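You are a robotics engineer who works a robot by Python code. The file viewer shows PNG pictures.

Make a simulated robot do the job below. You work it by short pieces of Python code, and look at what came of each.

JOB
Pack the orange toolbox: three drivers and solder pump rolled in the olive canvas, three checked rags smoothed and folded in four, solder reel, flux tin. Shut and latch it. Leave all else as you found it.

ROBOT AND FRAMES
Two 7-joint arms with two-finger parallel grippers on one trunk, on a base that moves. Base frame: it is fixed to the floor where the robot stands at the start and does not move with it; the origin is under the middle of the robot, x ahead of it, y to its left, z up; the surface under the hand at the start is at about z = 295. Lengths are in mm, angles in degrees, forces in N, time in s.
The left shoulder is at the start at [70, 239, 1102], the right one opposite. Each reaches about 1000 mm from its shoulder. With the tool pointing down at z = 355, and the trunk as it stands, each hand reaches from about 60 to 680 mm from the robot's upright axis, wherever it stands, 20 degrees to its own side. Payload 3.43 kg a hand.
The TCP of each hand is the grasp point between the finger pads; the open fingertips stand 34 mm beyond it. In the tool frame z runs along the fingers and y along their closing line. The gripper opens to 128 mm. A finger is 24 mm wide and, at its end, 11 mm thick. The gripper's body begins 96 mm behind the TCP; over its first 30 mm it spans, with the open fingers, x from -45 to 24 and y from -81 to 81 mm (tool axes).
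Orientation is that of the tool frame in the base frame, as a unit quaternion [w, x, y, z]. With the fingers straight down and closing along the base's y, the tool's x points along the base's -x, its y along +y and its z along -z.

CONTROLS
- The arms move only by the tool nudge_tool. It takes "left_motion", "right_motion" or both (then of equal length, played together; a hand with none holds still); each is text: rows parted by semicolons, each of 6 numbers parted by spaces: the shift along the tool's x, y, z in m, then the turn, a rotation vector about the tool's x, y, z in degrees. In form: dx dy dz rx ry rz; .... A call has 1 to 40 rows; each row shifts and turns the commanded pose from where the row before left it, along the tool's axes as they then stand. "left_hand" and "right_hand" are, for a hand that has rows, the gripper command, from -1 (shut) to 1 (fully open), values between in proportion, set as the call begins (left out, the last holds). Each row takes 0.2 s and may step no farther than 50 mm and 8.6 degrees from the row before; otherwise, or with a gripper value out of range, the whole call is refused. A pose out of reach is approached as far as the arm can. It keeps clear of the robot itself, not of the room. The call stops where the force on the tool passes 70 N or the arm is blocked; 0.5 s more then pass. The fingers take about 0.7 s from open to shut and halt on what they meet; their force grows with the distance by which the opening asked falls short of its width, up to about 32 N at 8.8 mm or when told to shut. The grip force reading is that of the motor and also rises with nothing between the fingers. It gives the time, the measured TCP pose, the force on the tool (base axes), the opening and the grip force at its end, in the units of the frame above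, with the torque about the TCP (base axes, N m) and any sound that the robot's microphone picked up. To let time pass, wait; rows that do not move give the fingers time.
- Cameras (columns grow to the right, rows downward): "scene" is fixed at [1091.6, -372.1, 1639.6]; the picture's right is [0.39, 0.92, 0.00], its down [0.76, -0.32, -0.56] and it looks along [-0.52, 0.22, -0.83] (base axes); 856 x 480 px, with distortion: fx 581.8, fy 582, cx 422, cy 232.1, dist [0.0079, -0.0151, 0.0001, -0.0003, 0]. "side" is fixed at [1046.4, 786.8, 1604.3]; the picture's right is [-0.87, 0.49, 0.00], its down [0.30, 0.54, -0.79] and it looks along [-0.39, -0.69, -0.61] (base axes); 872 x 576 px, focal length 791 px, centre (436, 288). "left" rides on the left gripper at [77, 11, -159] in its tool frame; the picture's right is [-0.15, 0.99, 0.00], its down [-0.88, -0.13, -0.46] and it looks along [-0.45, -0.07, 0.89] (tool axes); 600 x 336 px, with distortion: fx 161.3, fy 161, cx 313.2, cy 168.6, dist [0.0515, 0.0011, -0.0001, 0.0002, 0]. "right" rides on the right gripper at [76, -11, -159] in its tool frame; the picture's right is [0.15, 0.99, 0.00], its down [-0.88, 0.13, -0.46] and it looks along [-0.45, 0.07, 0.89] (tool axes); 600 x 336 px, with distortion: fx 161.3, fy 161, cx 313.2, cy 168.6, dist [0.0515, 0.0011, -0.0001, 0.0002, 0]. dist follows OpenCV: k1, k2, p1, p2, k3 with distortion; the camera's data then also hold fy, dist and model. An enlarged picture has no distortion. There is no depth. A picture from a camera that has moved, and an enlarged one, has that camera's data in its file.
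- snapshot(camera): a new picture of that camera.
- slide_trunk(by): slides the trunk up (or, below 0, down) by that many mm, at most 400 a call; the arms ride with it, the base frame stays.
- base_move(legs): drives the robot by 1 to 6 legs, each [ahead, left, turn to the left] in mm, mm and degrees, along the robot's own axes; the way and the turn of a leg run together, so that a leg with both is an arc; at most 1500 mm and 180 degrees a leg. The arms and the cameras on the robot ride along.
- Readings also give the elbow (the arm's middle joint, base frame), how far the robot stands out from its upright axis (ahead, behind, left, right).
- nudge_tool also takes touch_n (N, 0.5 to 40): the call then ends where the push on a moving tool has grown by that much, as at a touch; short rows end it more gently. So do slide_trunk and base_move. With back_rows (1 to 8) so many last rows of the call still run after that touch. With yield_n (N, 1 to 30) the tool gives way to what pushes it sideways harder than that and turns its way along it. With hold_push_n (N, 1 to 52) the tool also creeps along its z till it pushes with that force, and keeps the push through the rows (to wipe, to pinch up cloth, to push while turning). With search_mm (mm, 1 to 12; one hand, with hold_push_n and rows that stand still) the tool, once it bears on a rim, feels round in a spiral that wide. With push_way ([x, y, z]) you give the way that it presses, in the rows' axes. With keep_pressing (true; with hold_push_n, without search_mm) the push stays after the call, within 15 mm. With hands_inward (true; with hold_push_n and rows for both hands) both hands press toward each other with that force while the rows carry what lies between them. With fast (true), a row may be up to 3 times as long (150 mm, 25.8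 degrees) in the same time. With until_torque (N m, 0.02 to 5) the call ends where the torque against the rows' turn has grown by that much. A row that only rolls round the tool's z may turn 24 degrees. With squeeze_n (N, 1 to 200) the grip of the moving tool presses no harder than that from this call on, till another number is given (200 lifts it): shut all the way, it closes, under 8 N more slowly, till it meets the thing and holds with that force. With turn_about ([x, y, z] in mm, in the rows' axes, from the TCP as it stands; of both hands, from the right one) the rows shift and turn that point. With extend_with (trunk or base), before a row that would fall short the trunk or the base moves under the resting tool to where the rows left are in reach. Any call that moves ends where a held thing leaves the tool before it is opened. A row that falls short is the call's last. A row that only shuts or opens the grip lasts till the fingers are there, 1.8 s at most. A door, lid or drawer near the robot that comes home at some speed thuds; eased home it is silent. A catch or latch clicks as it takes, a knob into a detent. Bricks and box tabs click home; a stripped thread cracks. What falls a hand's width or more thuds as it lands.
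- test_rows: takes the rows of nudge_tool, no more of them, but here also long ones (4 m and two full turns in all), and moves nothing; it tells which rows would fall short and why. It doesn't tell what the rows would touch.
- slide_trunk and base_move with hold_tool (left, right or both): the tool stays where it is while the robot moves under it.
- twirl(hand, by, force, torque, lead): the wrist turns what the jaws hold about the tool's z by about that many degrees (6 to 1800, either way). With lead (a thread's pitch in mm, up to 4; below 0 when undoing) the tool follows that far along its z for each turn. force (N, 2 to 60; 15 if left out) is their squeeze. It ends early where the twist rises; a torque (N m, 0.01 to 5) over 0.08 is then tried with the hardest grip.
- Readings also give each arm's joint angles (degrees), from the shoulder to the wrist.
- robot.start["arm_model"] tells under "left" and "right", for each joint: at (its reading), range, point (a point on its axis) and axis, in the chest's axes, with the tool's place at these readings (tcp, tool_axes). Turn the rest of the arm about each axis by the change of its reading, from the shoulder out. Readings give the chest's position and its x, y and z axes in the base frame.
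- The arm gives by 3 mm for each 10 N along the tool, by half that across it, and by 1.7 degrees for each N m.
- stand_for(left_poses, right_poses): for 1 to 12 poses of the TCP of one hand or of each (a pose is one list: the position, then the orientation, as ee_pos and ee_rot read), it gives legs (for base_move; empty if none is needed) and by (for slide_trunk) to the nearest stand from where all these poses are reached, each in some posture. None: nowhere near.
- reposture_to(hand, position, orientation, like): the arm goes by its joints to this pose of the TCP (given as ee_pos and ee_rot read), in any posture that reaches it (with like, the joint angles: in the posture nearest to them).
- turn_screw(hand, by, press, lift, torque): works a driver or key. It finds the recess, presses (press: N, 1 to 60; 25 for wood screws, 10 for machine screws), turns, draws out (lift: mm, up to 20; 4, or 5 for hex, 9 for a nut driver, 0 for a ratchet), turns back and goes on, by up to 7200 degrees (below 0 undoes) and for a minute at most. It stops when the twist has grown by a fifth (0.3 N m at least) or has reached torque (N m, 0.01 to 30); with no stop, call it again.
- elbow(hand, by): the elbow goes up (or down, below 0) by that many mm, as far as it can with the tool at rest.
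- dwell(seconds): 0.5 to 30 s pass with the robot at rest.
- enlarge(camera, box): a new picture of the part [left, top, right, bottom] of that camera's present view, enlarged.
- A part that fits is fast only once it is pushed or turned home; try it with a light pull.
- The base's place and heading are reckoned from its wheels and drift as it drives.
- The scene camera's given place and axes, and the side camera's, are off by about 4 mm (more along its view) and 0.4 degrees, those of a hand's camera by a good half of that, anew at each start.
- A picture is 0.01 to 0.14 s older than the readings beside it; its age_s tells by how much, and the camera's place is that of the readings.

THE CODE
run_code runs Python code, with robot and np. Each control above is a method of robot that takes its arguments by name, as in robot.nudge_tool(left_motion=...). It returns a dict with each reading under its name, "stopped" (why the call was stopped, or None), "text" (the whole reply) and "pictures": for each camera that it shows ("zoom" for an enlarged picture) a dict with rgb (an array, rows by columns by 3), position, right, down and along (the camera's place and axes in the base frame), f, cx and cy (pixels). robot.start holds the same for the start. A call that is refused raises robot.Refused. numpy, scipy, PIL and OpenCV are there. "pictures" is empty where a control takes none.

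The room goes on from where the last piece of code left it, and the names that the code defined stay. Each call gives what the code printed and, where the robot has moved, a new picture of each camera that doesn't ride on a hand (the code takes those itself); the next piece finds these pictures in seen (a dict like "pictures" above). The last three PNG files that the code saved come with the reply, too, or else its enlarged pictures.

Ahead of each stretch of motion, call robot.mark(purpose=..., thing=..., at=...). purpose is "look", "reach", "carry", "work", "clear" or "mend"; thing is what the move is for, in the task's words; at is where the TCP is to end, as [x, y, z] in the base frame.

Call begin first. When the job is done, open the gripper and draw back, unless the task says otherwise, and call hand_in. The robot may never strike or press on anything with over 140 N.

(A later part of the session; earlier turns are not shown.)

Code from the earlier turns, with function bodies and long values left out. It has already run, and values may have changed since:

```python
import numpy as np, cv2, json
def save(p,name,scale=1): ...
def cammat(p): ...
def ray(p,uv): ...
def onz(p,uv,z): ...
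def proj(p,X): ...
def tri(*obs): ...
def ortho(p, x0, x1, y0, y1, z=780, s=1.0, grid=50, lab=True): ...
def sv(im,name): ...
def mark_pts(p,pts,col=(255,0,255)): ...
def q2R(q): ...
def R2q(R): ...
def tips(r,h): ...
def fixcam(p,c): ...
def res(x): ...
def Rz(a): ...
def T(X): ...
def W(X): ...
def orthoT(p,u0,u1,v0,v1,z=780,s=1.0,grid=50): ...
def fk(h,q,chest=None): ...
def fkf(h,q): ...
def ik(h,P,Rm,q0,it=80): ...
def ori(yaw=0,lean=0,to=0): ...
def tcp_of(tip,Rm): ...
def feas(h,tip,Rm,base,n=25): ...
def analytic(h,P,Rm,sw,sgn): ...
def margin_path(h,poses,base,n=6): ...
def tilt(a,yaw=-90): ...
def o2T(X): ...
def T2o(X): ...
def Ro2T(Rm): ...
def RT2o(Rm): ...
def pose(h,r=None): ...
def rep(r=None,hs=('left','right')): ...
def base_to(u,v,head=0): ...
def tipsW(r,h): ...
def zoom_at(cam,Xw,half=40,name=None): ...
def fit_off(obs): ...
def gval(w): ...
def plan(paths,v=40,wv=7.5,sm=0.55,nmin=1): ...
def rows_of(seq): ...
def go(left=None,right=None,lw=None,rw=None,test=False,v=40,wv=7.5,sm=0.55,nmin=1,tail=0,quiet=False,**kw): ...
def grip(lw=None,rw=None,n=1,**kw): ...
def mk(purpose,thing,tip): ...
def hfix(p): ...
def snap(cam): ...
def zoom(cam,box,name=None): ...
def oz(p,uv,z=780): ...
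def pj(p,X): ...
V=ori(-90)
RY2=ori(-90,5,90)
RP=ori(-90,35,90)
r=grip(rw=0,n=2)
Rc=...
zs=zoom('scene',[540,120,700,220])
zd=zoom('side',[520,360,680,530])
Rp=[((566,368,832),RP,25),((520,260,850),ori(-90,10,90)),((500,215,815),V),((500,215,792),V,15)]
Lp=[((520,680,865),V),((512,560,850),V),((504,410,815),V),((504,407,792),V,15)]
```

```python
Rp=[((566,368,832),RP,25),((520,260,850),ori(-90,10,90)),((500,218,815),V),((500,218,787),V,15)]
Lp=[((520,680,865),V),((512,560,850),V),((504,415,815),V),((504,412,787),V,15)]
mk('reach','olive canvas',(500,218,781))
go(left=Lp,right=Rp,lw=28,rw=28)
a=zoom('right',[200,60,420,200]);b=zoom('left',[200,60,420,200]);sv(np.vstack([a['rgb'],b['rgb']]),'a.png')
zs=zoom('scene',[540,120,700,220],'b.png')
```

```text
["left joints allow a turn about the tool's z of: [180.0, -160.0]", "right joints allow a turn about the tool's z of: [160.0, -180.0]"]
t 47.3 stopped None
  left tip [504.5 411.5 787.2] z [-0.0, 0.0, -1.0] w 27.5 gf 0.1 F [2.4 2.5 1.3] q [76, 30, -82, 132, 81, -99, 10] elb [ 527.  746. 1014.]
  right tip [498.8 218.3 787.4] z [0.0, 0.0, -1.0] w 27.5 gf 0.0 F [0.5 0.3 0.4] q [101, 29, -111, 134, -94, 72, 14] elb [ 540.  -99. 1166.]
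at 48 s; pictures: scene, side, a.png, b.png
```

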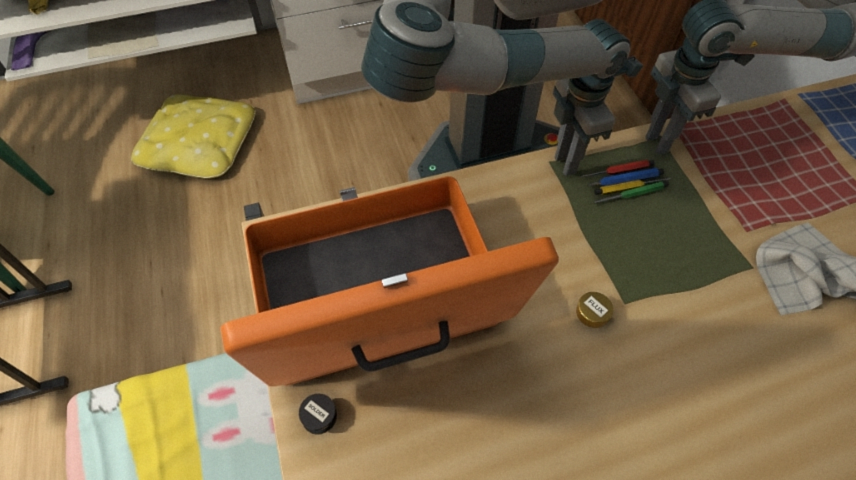

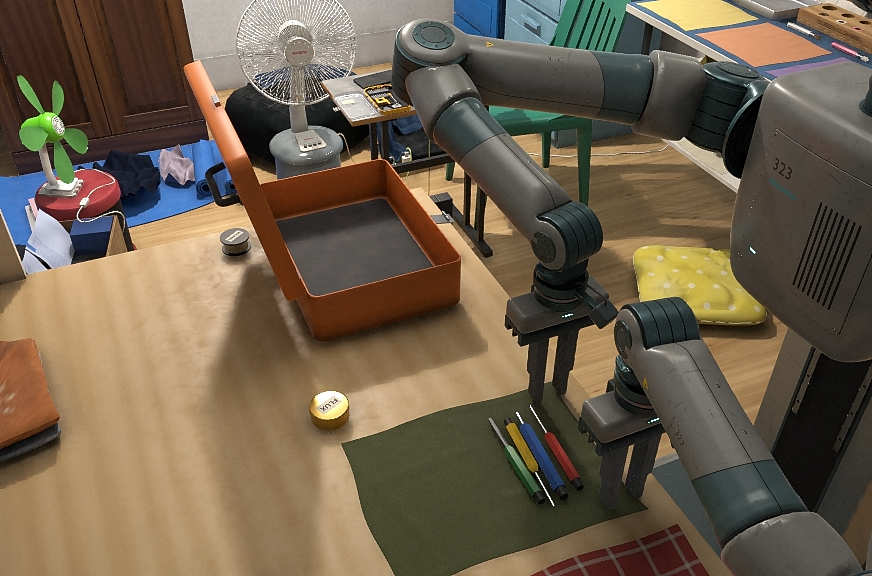

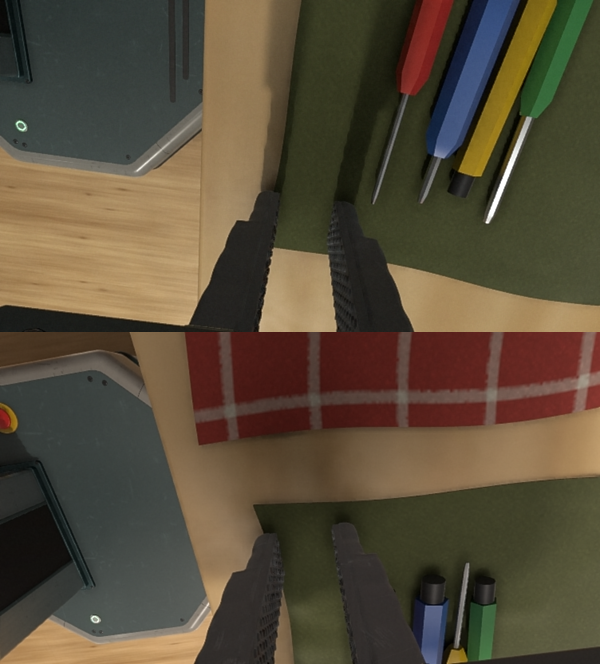

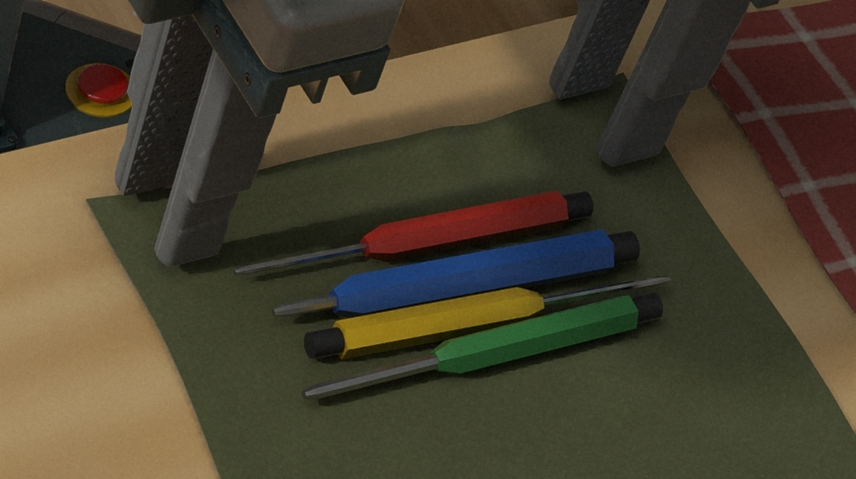

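```python
zd=zoom('side',[460,370,620,520])
sv(np.vstack([orthoT(zs,510,620,200,420,z=788,s=4,grid=10),orthoT(zd,510,620,200,420,z=788,s=4,grid=10)]),'c.png')
mk('work','olive canvas',(500,218,781))
go(left=[((504.5,412,781.5),V)],right=[((500.5,218,781.5),V)],v=4,sm=0)
r=grip(lw=28,rw=28,n=2,hold_push_n=5)
r=grip(lw=0,rw=0,n=3,hold_push_n=5)
a=zoom('right',[240,90,380,180]);b=zoom('left',[240,90,380,180]);sv(np.vstack([a['rgb'],b['rgb']]),'a.png')
zs=zoom('scene',[540,120,700,220],'b.png')
```

```text
["left joints allow a turn about the tool's z of: [180.0, -160.0]", "right joints allow a turn about the tool's z of: [160.0, -180.0]"]
t 48.7 stopped None
  left tip [504.2 412.3 781.8] z [-0.0, -0.0, -1.0] w 27.5 gf 0.1 F [2.4 2.3 1.7] q [76, 30, -82, 132, 80, -98, 10] elb [ 526.  746. 1011.]
  right tip [500.5 218.6 781.9] z [-0.0, -0.0, -1.0] w 27.5 gf 0.1 F [0.5 0.4 0.6] q [100, 28, -112, 133, -95, 72, 14] elb [ 541.  -99. 1162.]
["left joints allow a turn about the tool's z of: [180.0, -160.0]", "right joints allow a turn about the tool's z of: [160.0, -180.0]"]
t 49.4 stopped None
  left tip [504.1 412.4 781.4] z [0.0, 0.0, -1.0] w 27.5 gf 0.2 F [3.2 1.5 6. ] q [75, 30, -83, 132, 80, -98, 9] elb [ 526.  746. 1010.]
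  right tip [500.4 218.7 781.5] z [0.0, 0.0, -1.0] w 27.5 gf 0.0 F [ 0.2 -0.5  3. ] q [100, 28, -112, 133, -95, 72, 14] elb [ 541.  -99. 1161.]
["left joints allow a turn about the tool's z of: [180.0, -160.0]", "right joints allow a turn about the tool's z of: [160.0, -180.0]"]
t 54.9 stopped None
  left tip [503.8 412.6 781.5] z [-0.0, -0.0, -1.0] w 2.1 gf 23.8 F [2.8 0.6 5.4] q [75, 30, -82, 132, 80, -98, 9] elb [ 524.  747. 1010.]
  right tip [500.6 219.  781.5] z [-0.0, 0.0, -1.0] w 2.7 gf 9.5 F [-0.6  1.7  5. ] q [100, 29, -112, 133, -95, 72, 14] elb [ 541.  -99. 1161.]
at 55 s; pictures: scene, side, c.png, a.png, b.png
```

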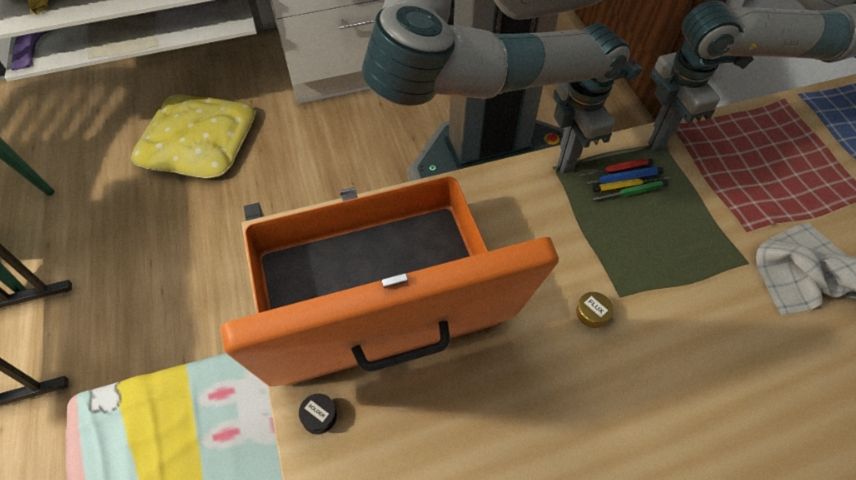

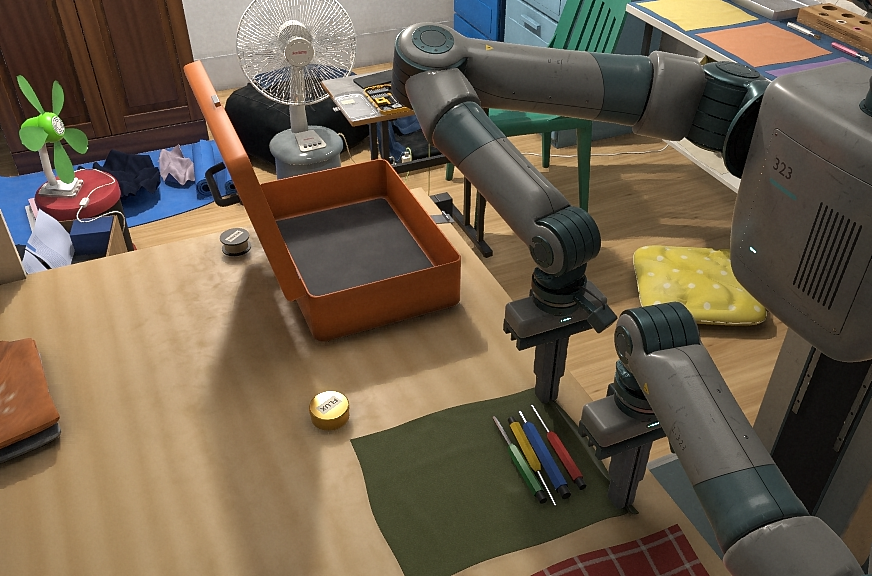

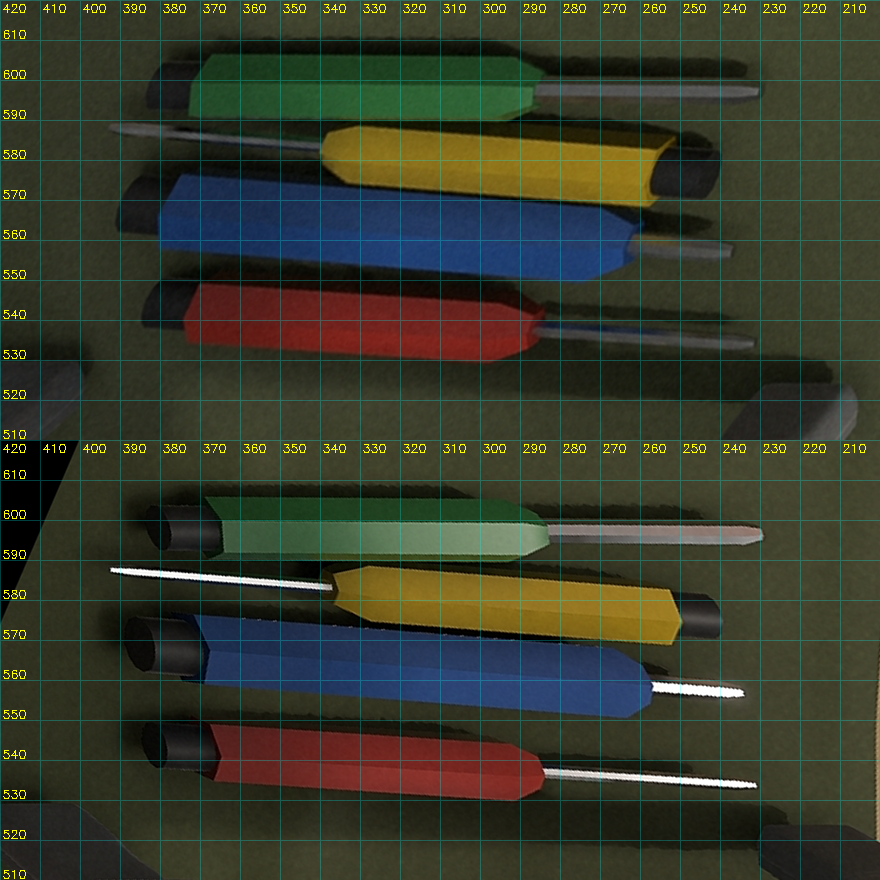

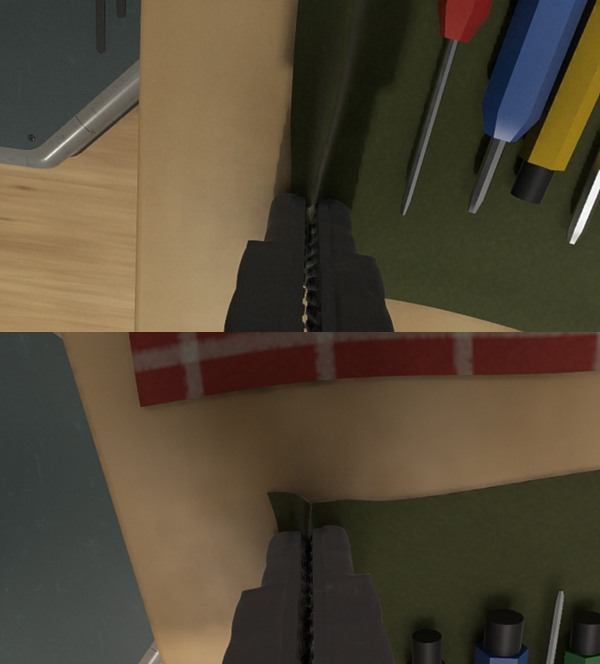

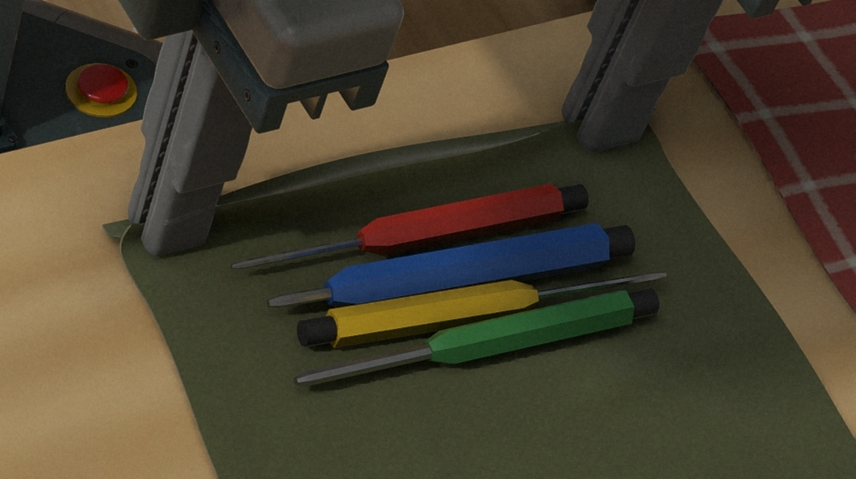

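```python
def both(pts,vl,vr,yl=-90,yr=-90,du=0):
    Lp=[((p[0]+du,vl,p[1]),ori(yl,p[2],0))+tuple(p[3:]) for p in pts]
    Rp=[((p[0],vr,p[1]),ori(yr,p[2],0))+tuple(p[3:]) for p in pts]
    return Lp,Rp
Lp,Rp=both([(507,800,3,9),(527,816,12,9),(570,818,27,9),(598,809,40,9)],413,218.5,du=3)
go(left=Lp,right=Rp,test=True,wv=4)
mk('work','olive canvas',(598,218,809))
go(left=Lp,right=Rp,wv=4)
a=zoom('right',[200,60,420,200]);b=zoom('left',[200,60,420,200]);sv(np.vstack([a['rgb'],b['rgb']]),'a.png')
zs=zoom('scene',[540,120,720,240],'b.png');zd=zoom('side',[440,360,660,540],'c.png')
```

```text
18 rows: every row is in reach
["left joints allow a turn about the tool's z of: [140.0, -230.0]", "right joints allow a turn about the tool's z of: [230.0, -140.0]"]
t 59.1 stopped None
  left tip [601.2 412.4 807.7] z [-0.64, -0.0, -0.77] w 2.1 gf 24.1 F [ 0.   1.8 -1.1] q [84, 20, -94, 78, 119, -104, -30] elb [ 561.  677. 1060.]
  right tip [597.7 218.  807.8] z [-0.64, -0.0, -0.77] w 2.5 gf 8.4 F [0.7 1.3 1.3] q [91, 21, -106, 79, -53, 97, -34] elb [ 566.  -42. 1104.]
at 59 s; pictures: scene, side, a.png, b.png, c.png
```

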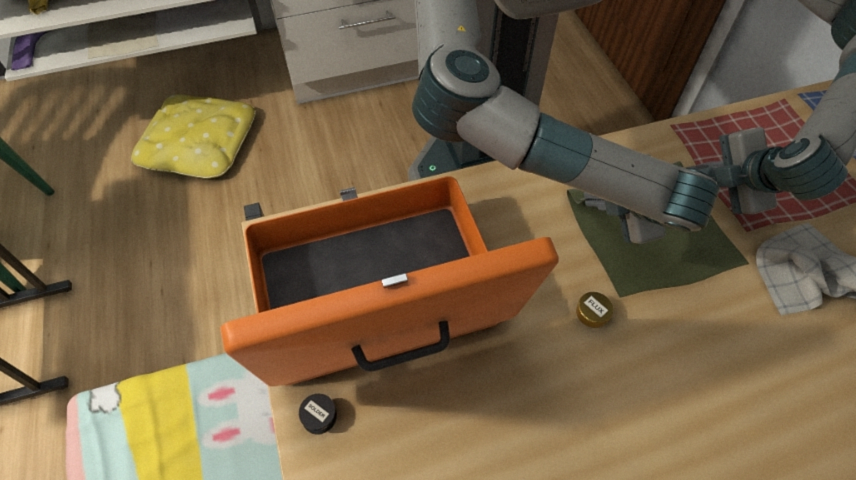

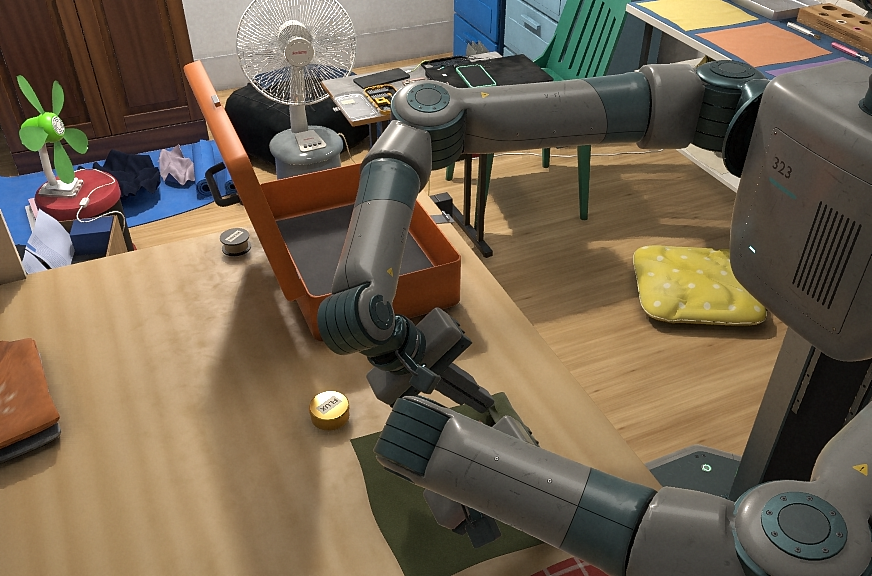

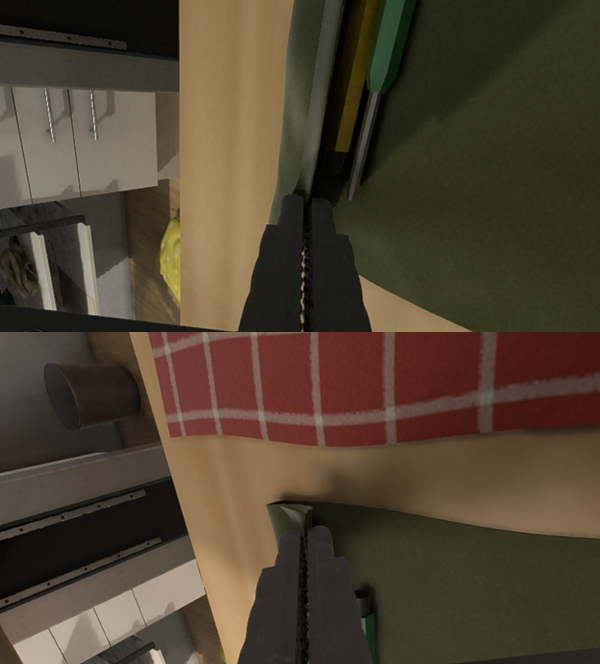

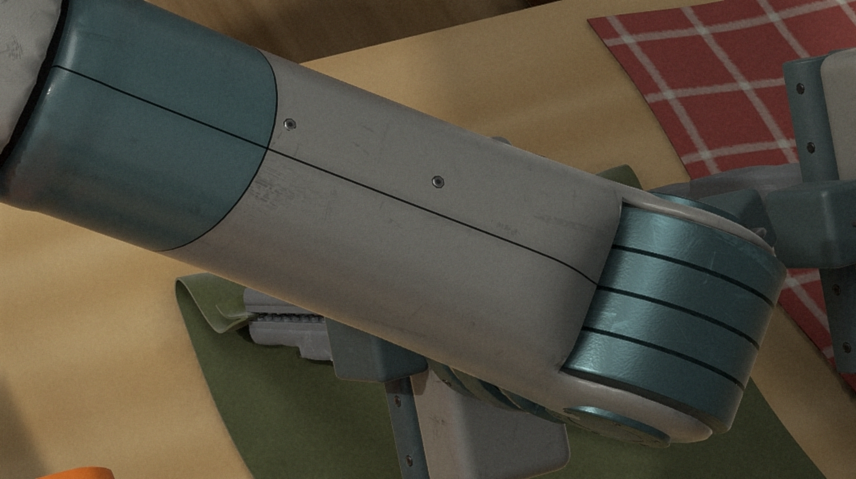

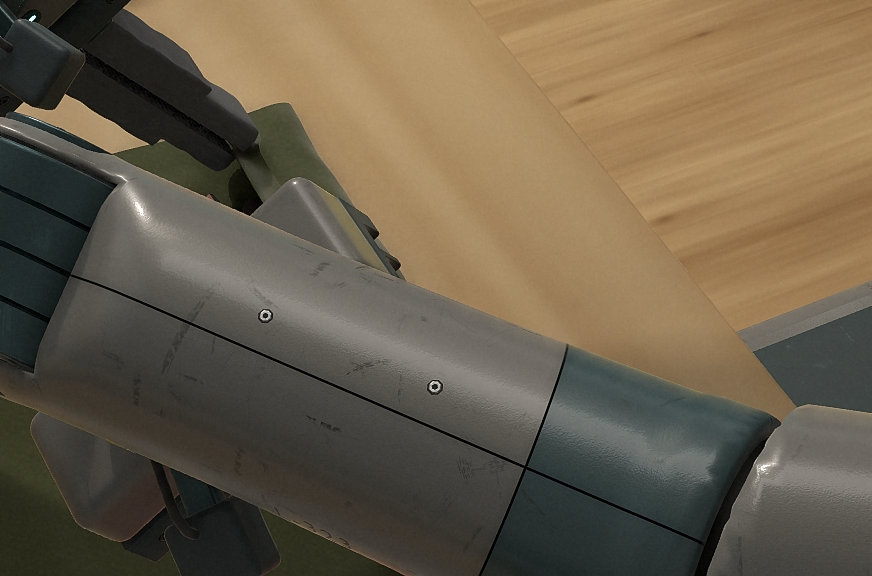

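```python
print('green tip',oz(a,(353,198),788),'green neck',oz(a,(376,90),788),'yellow butt',oz(a,(337,168),788))
print('fold right end',oz(zs,(177,283),788),oz(zd,(290,103),795),'left',oz(b,(270,172),790), 'green butt',oz(b,(365,262),790))
a2=zoom('right',[200,0,420,140],'a.png');b2=zoom('left',[250,80,370,170],'b.png')
print(oz(snap('scene'),(619,297)),oz(snap('scene'),(747,264)))
```

```text
green tip [611.2 231.1 788. ] green neck [611.7 285.5 788. ] yellow butt [597.6 243.8 788. ]
fold right end [558.3 194.4 788. ] [558.1 200.  795. ] left [561.8 430.3 790. ] green butt [624.2 382.8 790. ]
[782.5 184.3 780. ] [790.7 423.5 780. ]
at 59 s; pictures: a.png, b.png
```

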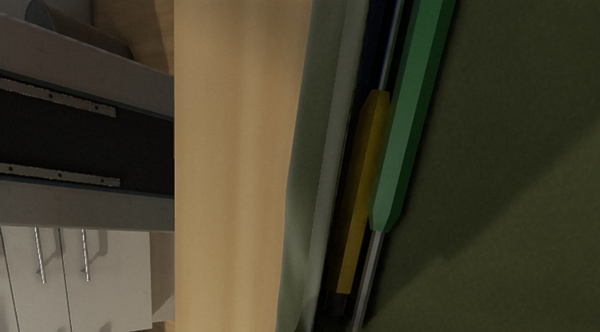

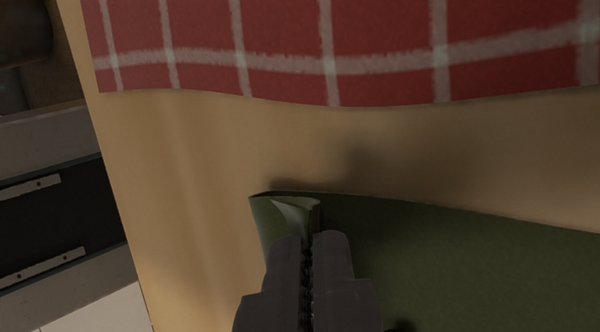

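```python
Lp,Rp=both([(604,808,40,6)],413,218.5,du=3)
go(left=Lp,right=Rp,sm=0,quiet=True)
mk('clear','olive canvas',(660,218,845))
Lp,Rp=both([(622,816,40,8),(665,845,30,20)],413,218.5,du=3)
go(left=Lp,right=Rp,lw=20,rw=20)
a=zoom('right',[160,0,420,200]);b=zoom('left',[160,40,420,240]);sv(np.vstack([a['rgb'],b['rgb']]),'a.png')
zs=zoom('scene',[540,120,720,240],'b.png');zd=zoom('side',[440,360,660,540],'c.png')
```

```text
["left joints allow a turn about the tool's z of: [140.0, -230.0]", "right joints allow a turn about the tool's z of: [230.0, -140.0]"]
["left joints allow a turn about the tool's z of: [140.0, -230.0]", "right joints allow a turn about the tool's z of: [230.0, -140.0]"]
t 62.3 stopped None
  left tip [668.6 413.7 845.1] z [-0.5, 0.0, -0.86] w 20.2 gf 0.1 F [ 0.4  2.5 -0.9] q [91, 18, -96, 71, 117, -103, -36] elb [ 568.  660. 1111.]
  right tip [665.5 218.5 845.1] z [-0.5, -0.0, -0.86] w 19.5 gf 0.1 F [0.9 0.7 1. ] q [96, 18, -104, 73, -58, 98, -38] elb [ 569.  -26. 1137.]
at 62 s; pictures: scene, side, a.png, b.png, c.png
```

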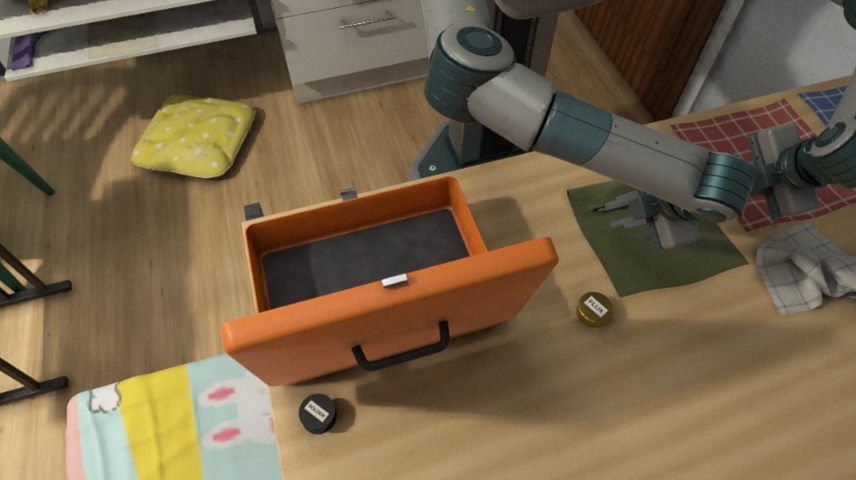

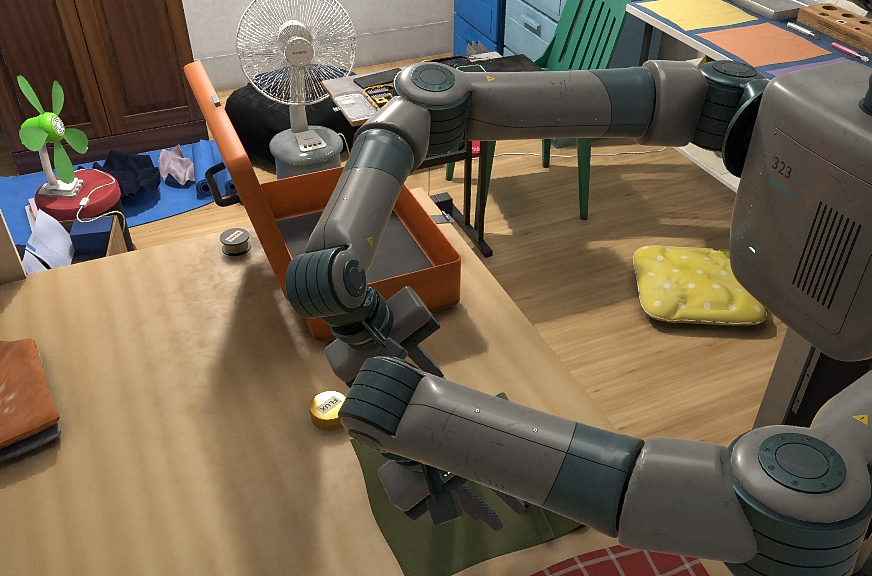

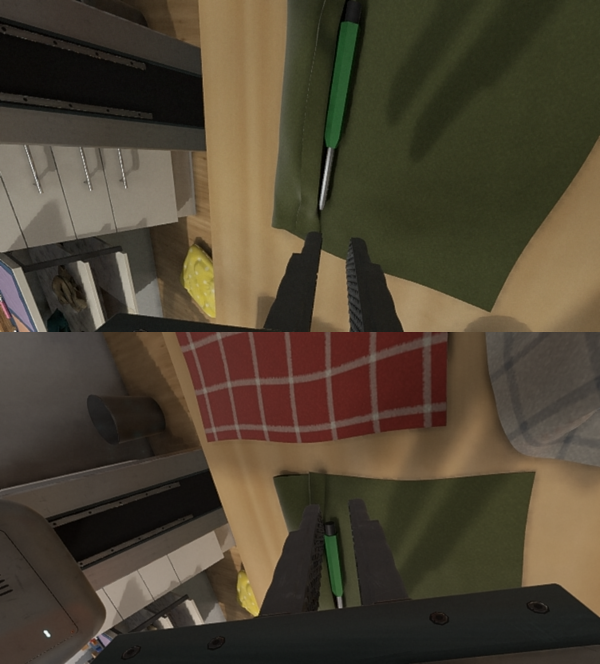

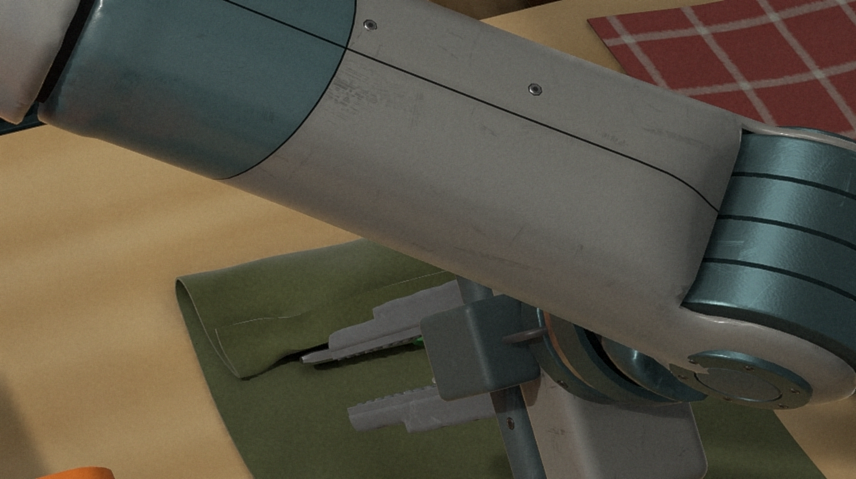

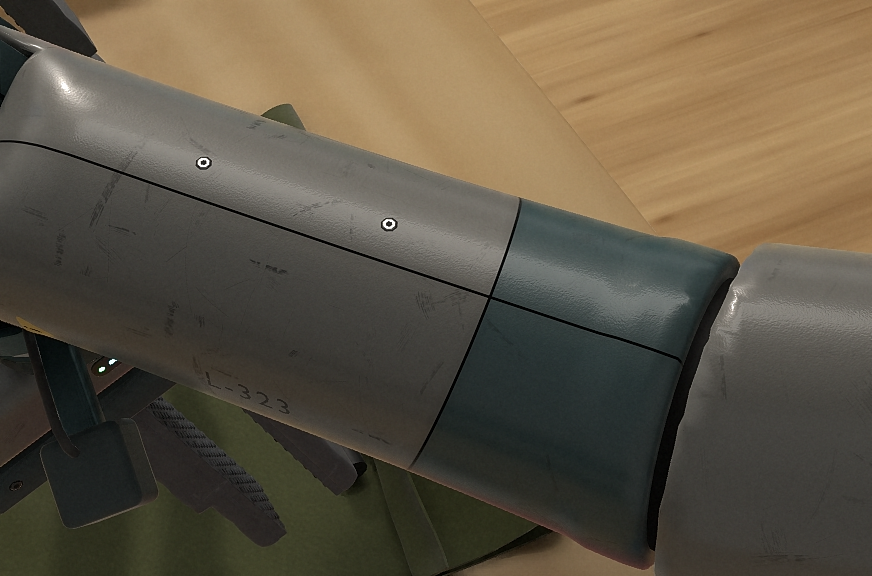

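```python
print('green',oz(a,(321,208),788),oz(a,(351,5),788),oz(b,(331,196),790))
print('fold',oz(a,(273,228),788),oz(a,(284,100),790),oz(a,(287,10),790),oz(b,(274,145),788))
print('far corners',oz(a,(491,311),781),oz(b,(534,140),781))
Rp=[((610,290,840),ori(-90,10,0)),((582,311,815),V,25),((581,311,783.2),V,12)]
Lp=[((720,412,840),ori(-90,10,0)),((772,410,815),V,25),((778,410,800),V,12)]
go(left=Lp,right=Rp,test=True)
```

```text
green [612.9 230.5 788. ] [617.1 378.5 788. ] [625.4 375.8 790. ]
fold [554.8 193.8 788. ] [562.3 315.2 790. ] [560.6 376.3 790. ] [561.7 429.4 788. ]
far corners [782.1 186.3 781. ] [791.1 428.8 781. ]
10 rows: every row is in reach
at 62 s; pictures: scene, side
```

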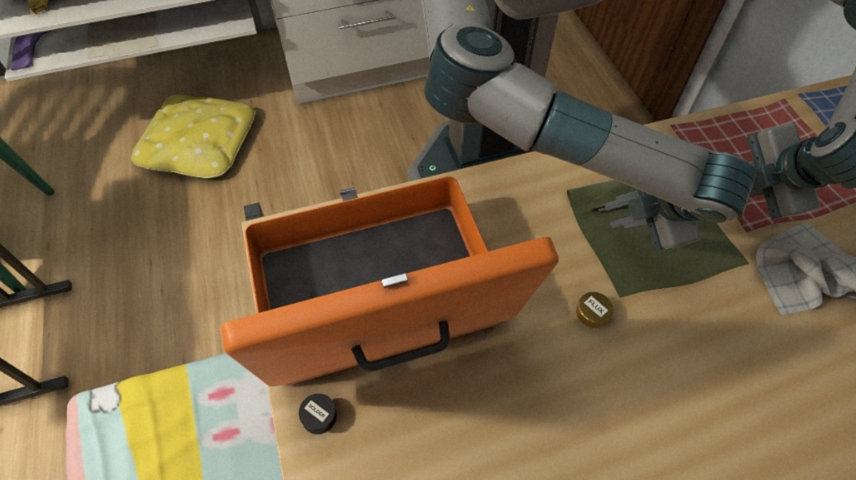

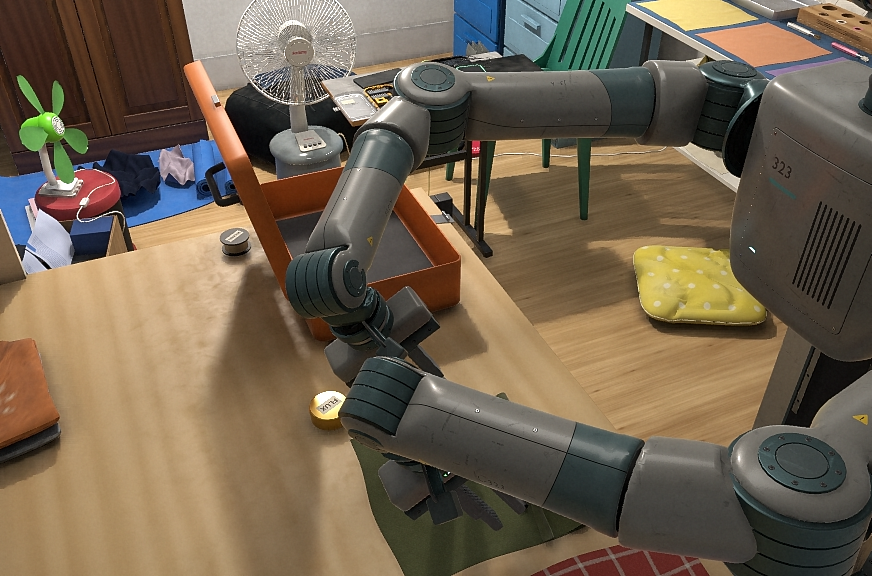

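```python
Rp=[((612,290,842),ori(-90,10,0)),((584,311,815),V,25),((583,311,783.4),V,12)]
mk('work','three drivers and solder pump',(583,311,783))
go(left=Lp,right=Rp,lw=17,rw=98)
a0=zoom('right',[180,20,440,220]);
r=grip(rw=44,n=4,squeeze_n=7)
a=zoom('right',[180,20,440,220]);sv(np.vstack([a0['rgb'],a['rgb']]),'a.png')
zs=zoom('scene',[540,120,720,240],'b.png');zd=zoom('side',[440,360,660,540],'c.png')
```

```text
["left joints allow a turn about the tool's z of: [130.0, -220.0]", "right joints allow a turn about the tool's z of: [170.0, -170.0]"]
t 64.6 stopped None
  left tip [777.2 410.4 800.1] z [0.0, -0.01, -1.0] w 17.2 gf 0.1 F [2.2 1.9 1.4] q [93, 20, -100, 78, 95, -81, -33] elb [ 564.  674. 1119.]
  right tip [583.3 311.9 783.3] z [0.0, 0.0, -1.0] w 97.9 gf 0.0 F [0.8 0.1 0.5] q [102, 16, -112, 112, -87, 69, 5] elb [ 568.   -6. 1175.]
["right joints allow a turn about the tool's z of: [170.0, -170.0]"]
t 69.1 stopped None
  right tip [583.1 311.1 783.6] z [0.01, 0.0, -1.0] w 43.7 gf 1.1 F [1.5 0.3 0.4] q [102, 16, -112, 113, -87, 69, 5] elb [ 568.   -6. 1175.]
at 72 s; pictures: scene, side, a.png, b.png, c.png
```

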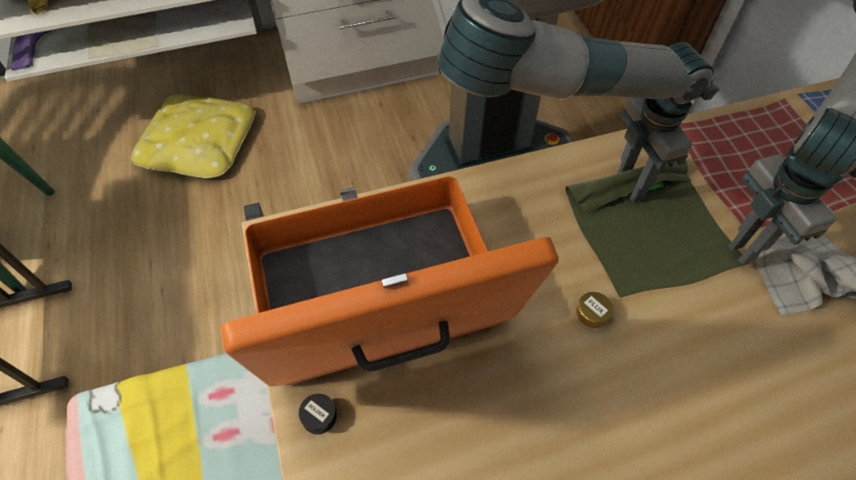

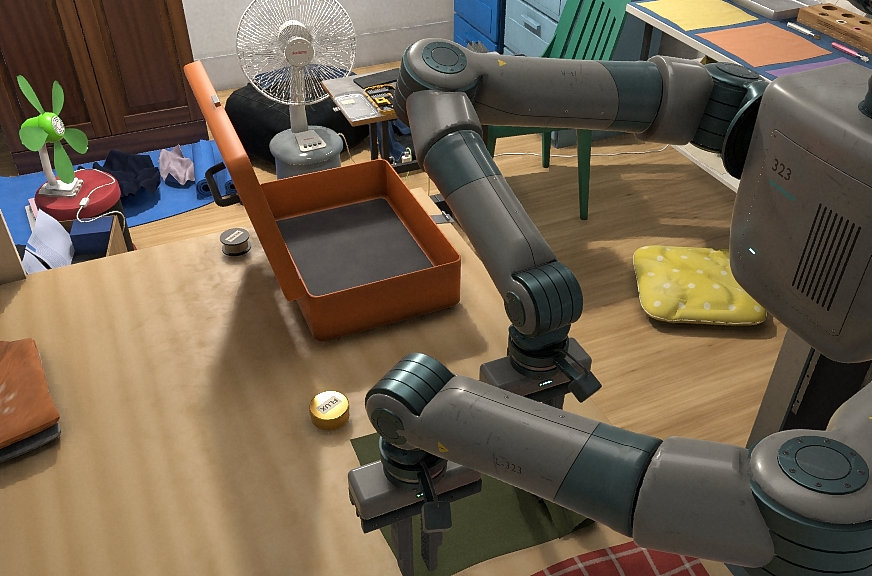

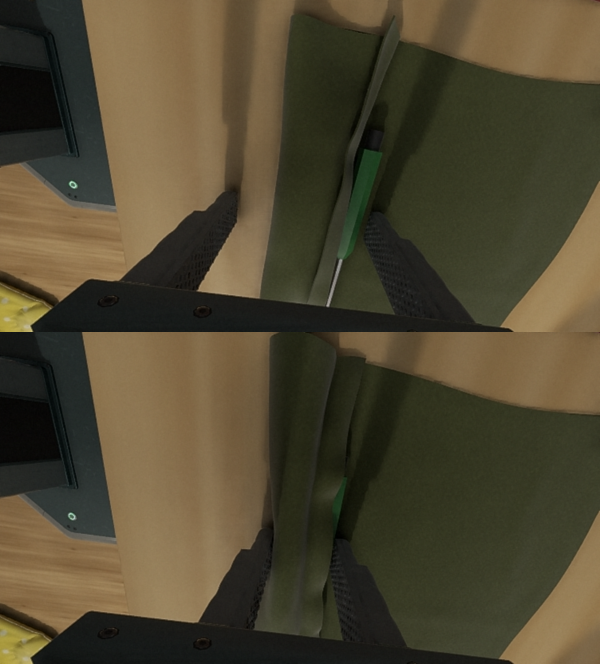

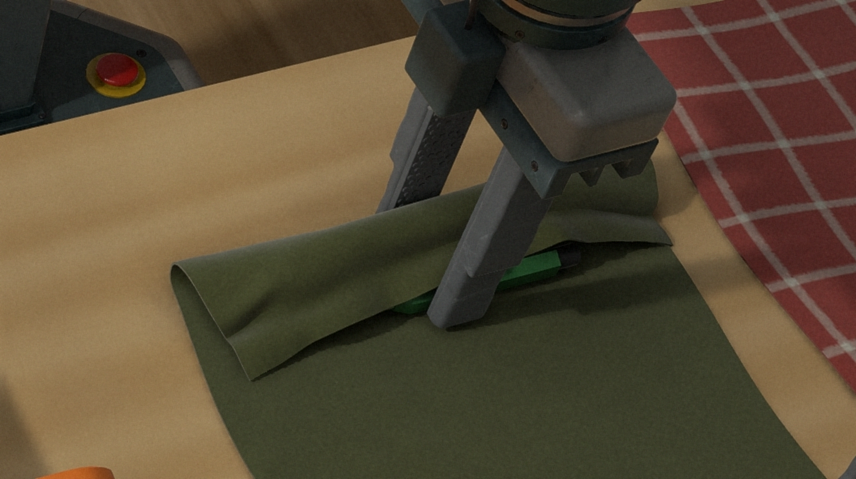

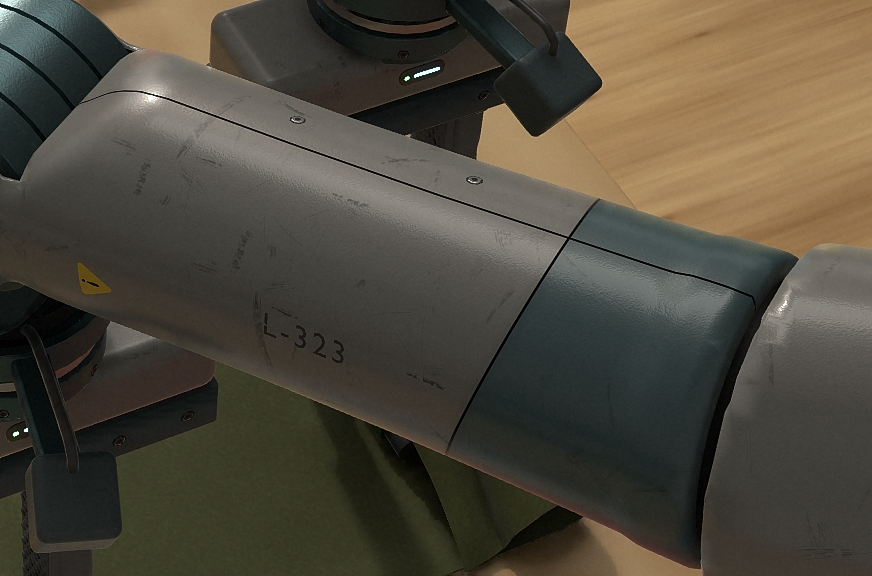

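```python
mk('clear','three drivers and solder pump',(584,311,835))
grip(rw=52,n=1)
Rp=[((584,311,838),V,18),((680,255,845),V),((768,212,820),V),((772,212,797),V,15)]
go(right=Rp[:1],squeeze_n=200,quiet=True,sm=0.3)
a=zoom('right',[180,20,440,220],'a.png');zs=zoom('scene',[540,120,720,240],'b.png')
zs2=zoom('scene',[600,240,770,320]);sv(orthoT(zs2,740,820,170,450,z=781,s=4,grid=10),'c.png')
```

```text
["right joints allow a turn about the tool's z of: [170.0, -170.0]"]
t 72.8 stopped None
  right tip [583.2 311.6 783.7] z [0.01, 0.0, -1.0] w 51.4 gf 0.1 F [ 0.2  0.  -0.4] q [102, 16, -112, 112, -87, 69, 5] elb [ 568.   -6. 1175.]
["right joints allow a turn about the tool's z of: [200.0, -170.0]"]
at 74 s; pictures: scene, side, a.png, b.png, c.png
```

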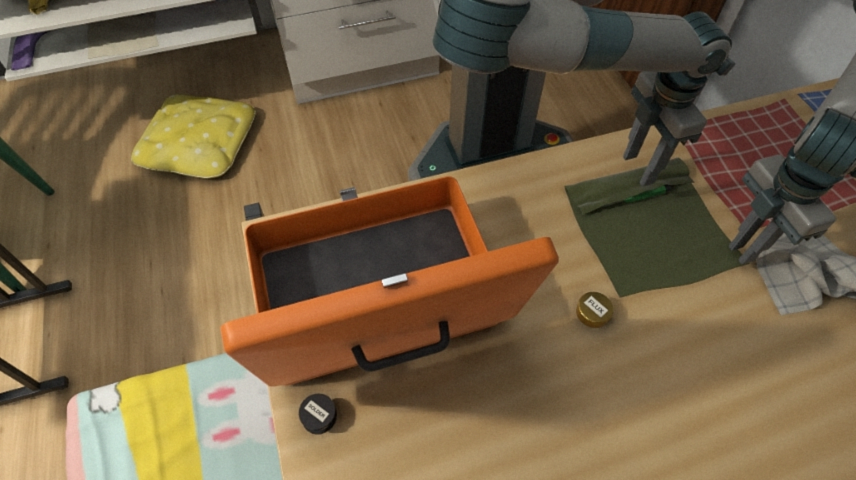

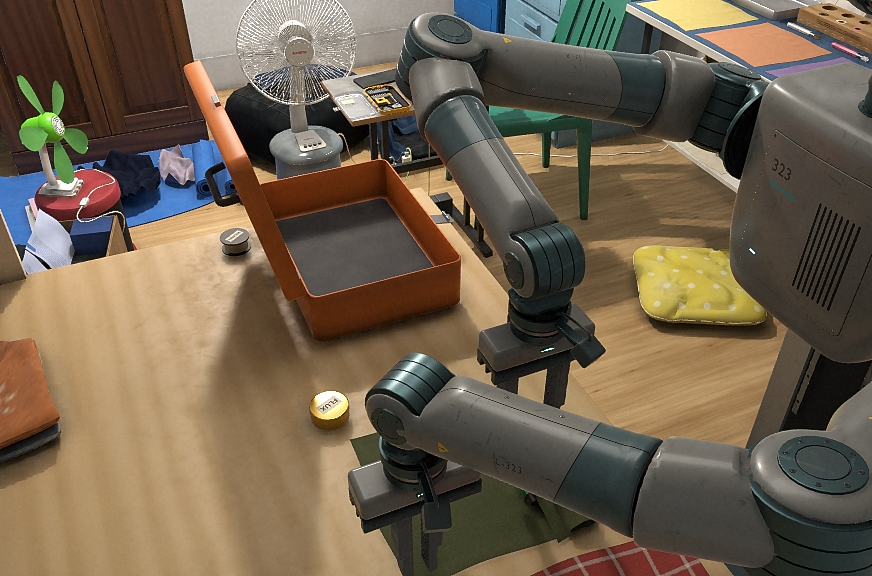

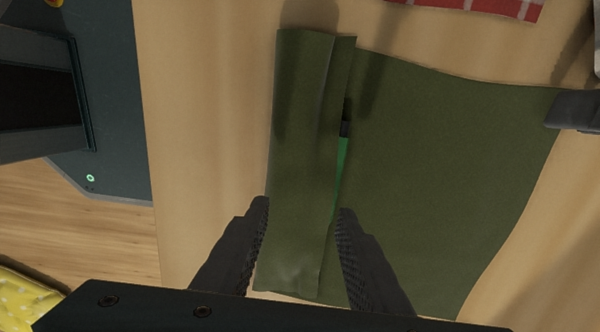

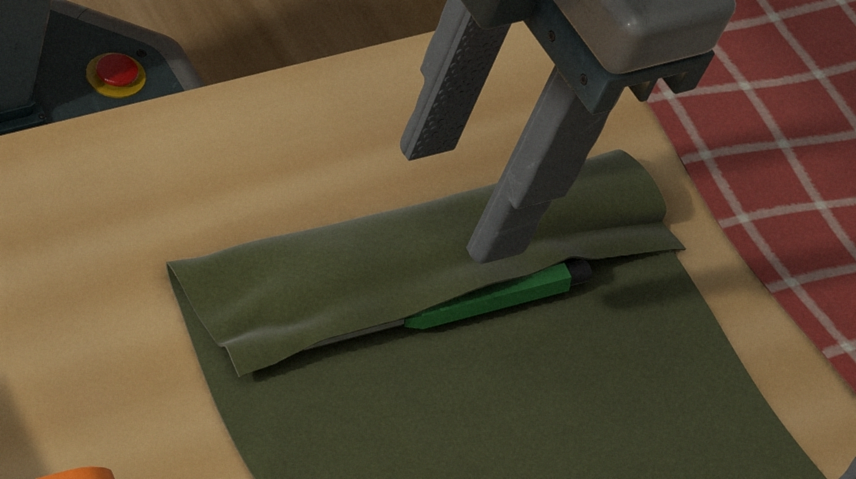

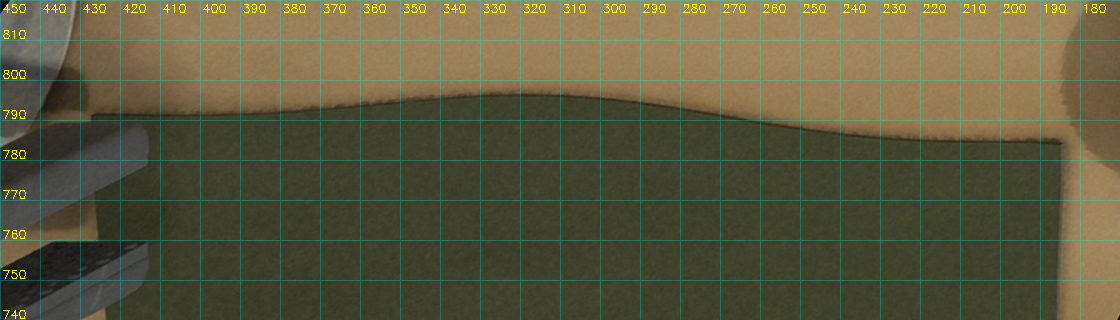

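```python
print('green butt',T(tri((a,(346,101)),(zs,(590,270)))[0]),'neck',oz(zs,(407,323),788))
print('fold',[oz(a,uv,790) for uv in [(277,32),(272,120),(267,190),(254,288)]])
print('fold scene',[oz(zs,uv,795) for uv in [(300,232),(400,208),(480,189)]])
print('ridge',[T(tri((a,u1),(zs,u2))[0]) for u1,u2 in [((356,37),(685,249))]])
Rp=[((680,255,842),V),((768,212,818),V),((773,212,795),V,15),((773,212,781.7),V,6)]
Lp=[((777.5,409,799),V),((778,408,798),V),((779,406,793),V,15),((779.3,406,781.6),V,6)]
mk('reach','olive canvas',(773,212,781.5))
go(left=Lp,right=Rp,lw=18,rw=18)
a=zoom('right',[240,90,380,180]);b=zoom('left',[240,90,380,180]);sv(np.vstack([a['rgb'],b['rgb']]),'a.png')
zs2=zoom('scene',[600,240,770,320],'b.png')
```

```text
green butt [604.2 391.4 777. ] neck [611.2 284.7 788. ]
fold [array([547.5, 428.7, 790. ]), array([549.2, 371.5, 790. ]), array([550. , 313.7, 790. ]), array([545.1, 204.2, 790. ])]
fold scene [array([552.5, 258.5, 795. ]), array([553.4, 310. , 795. ]), array([554.2, 351.7, 795. ])]
ridge [array([605.1, 436.6, 778.6])]
["left joints allow a turn about the tool's z of: [130.0, -200.0]", "right joints allow a turn about the tool's z of: [220.0, -130.0]"]
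t 77.0 stopped None
  left tip [779.5 405.5 781.6] z [0.0, 0.0, -1.0] w 17.2 gf 0.1 F [2.3 2.  2.8] q [92, 19, -101, 77, 94, -80, -33] elb [ 566.  666. 1108.]
  right tip [773.3 212.6 783. ] z [0.0, 0.0, -1.0] w 18.5 gf 0.0 F [ 0.7 -0.   0.7] q [97, 21, -110, 80, -81, 74, -33] elb [ 563.  -45. 1141.]
at 77 s; pictures: scene, side, a.png, b.png
```

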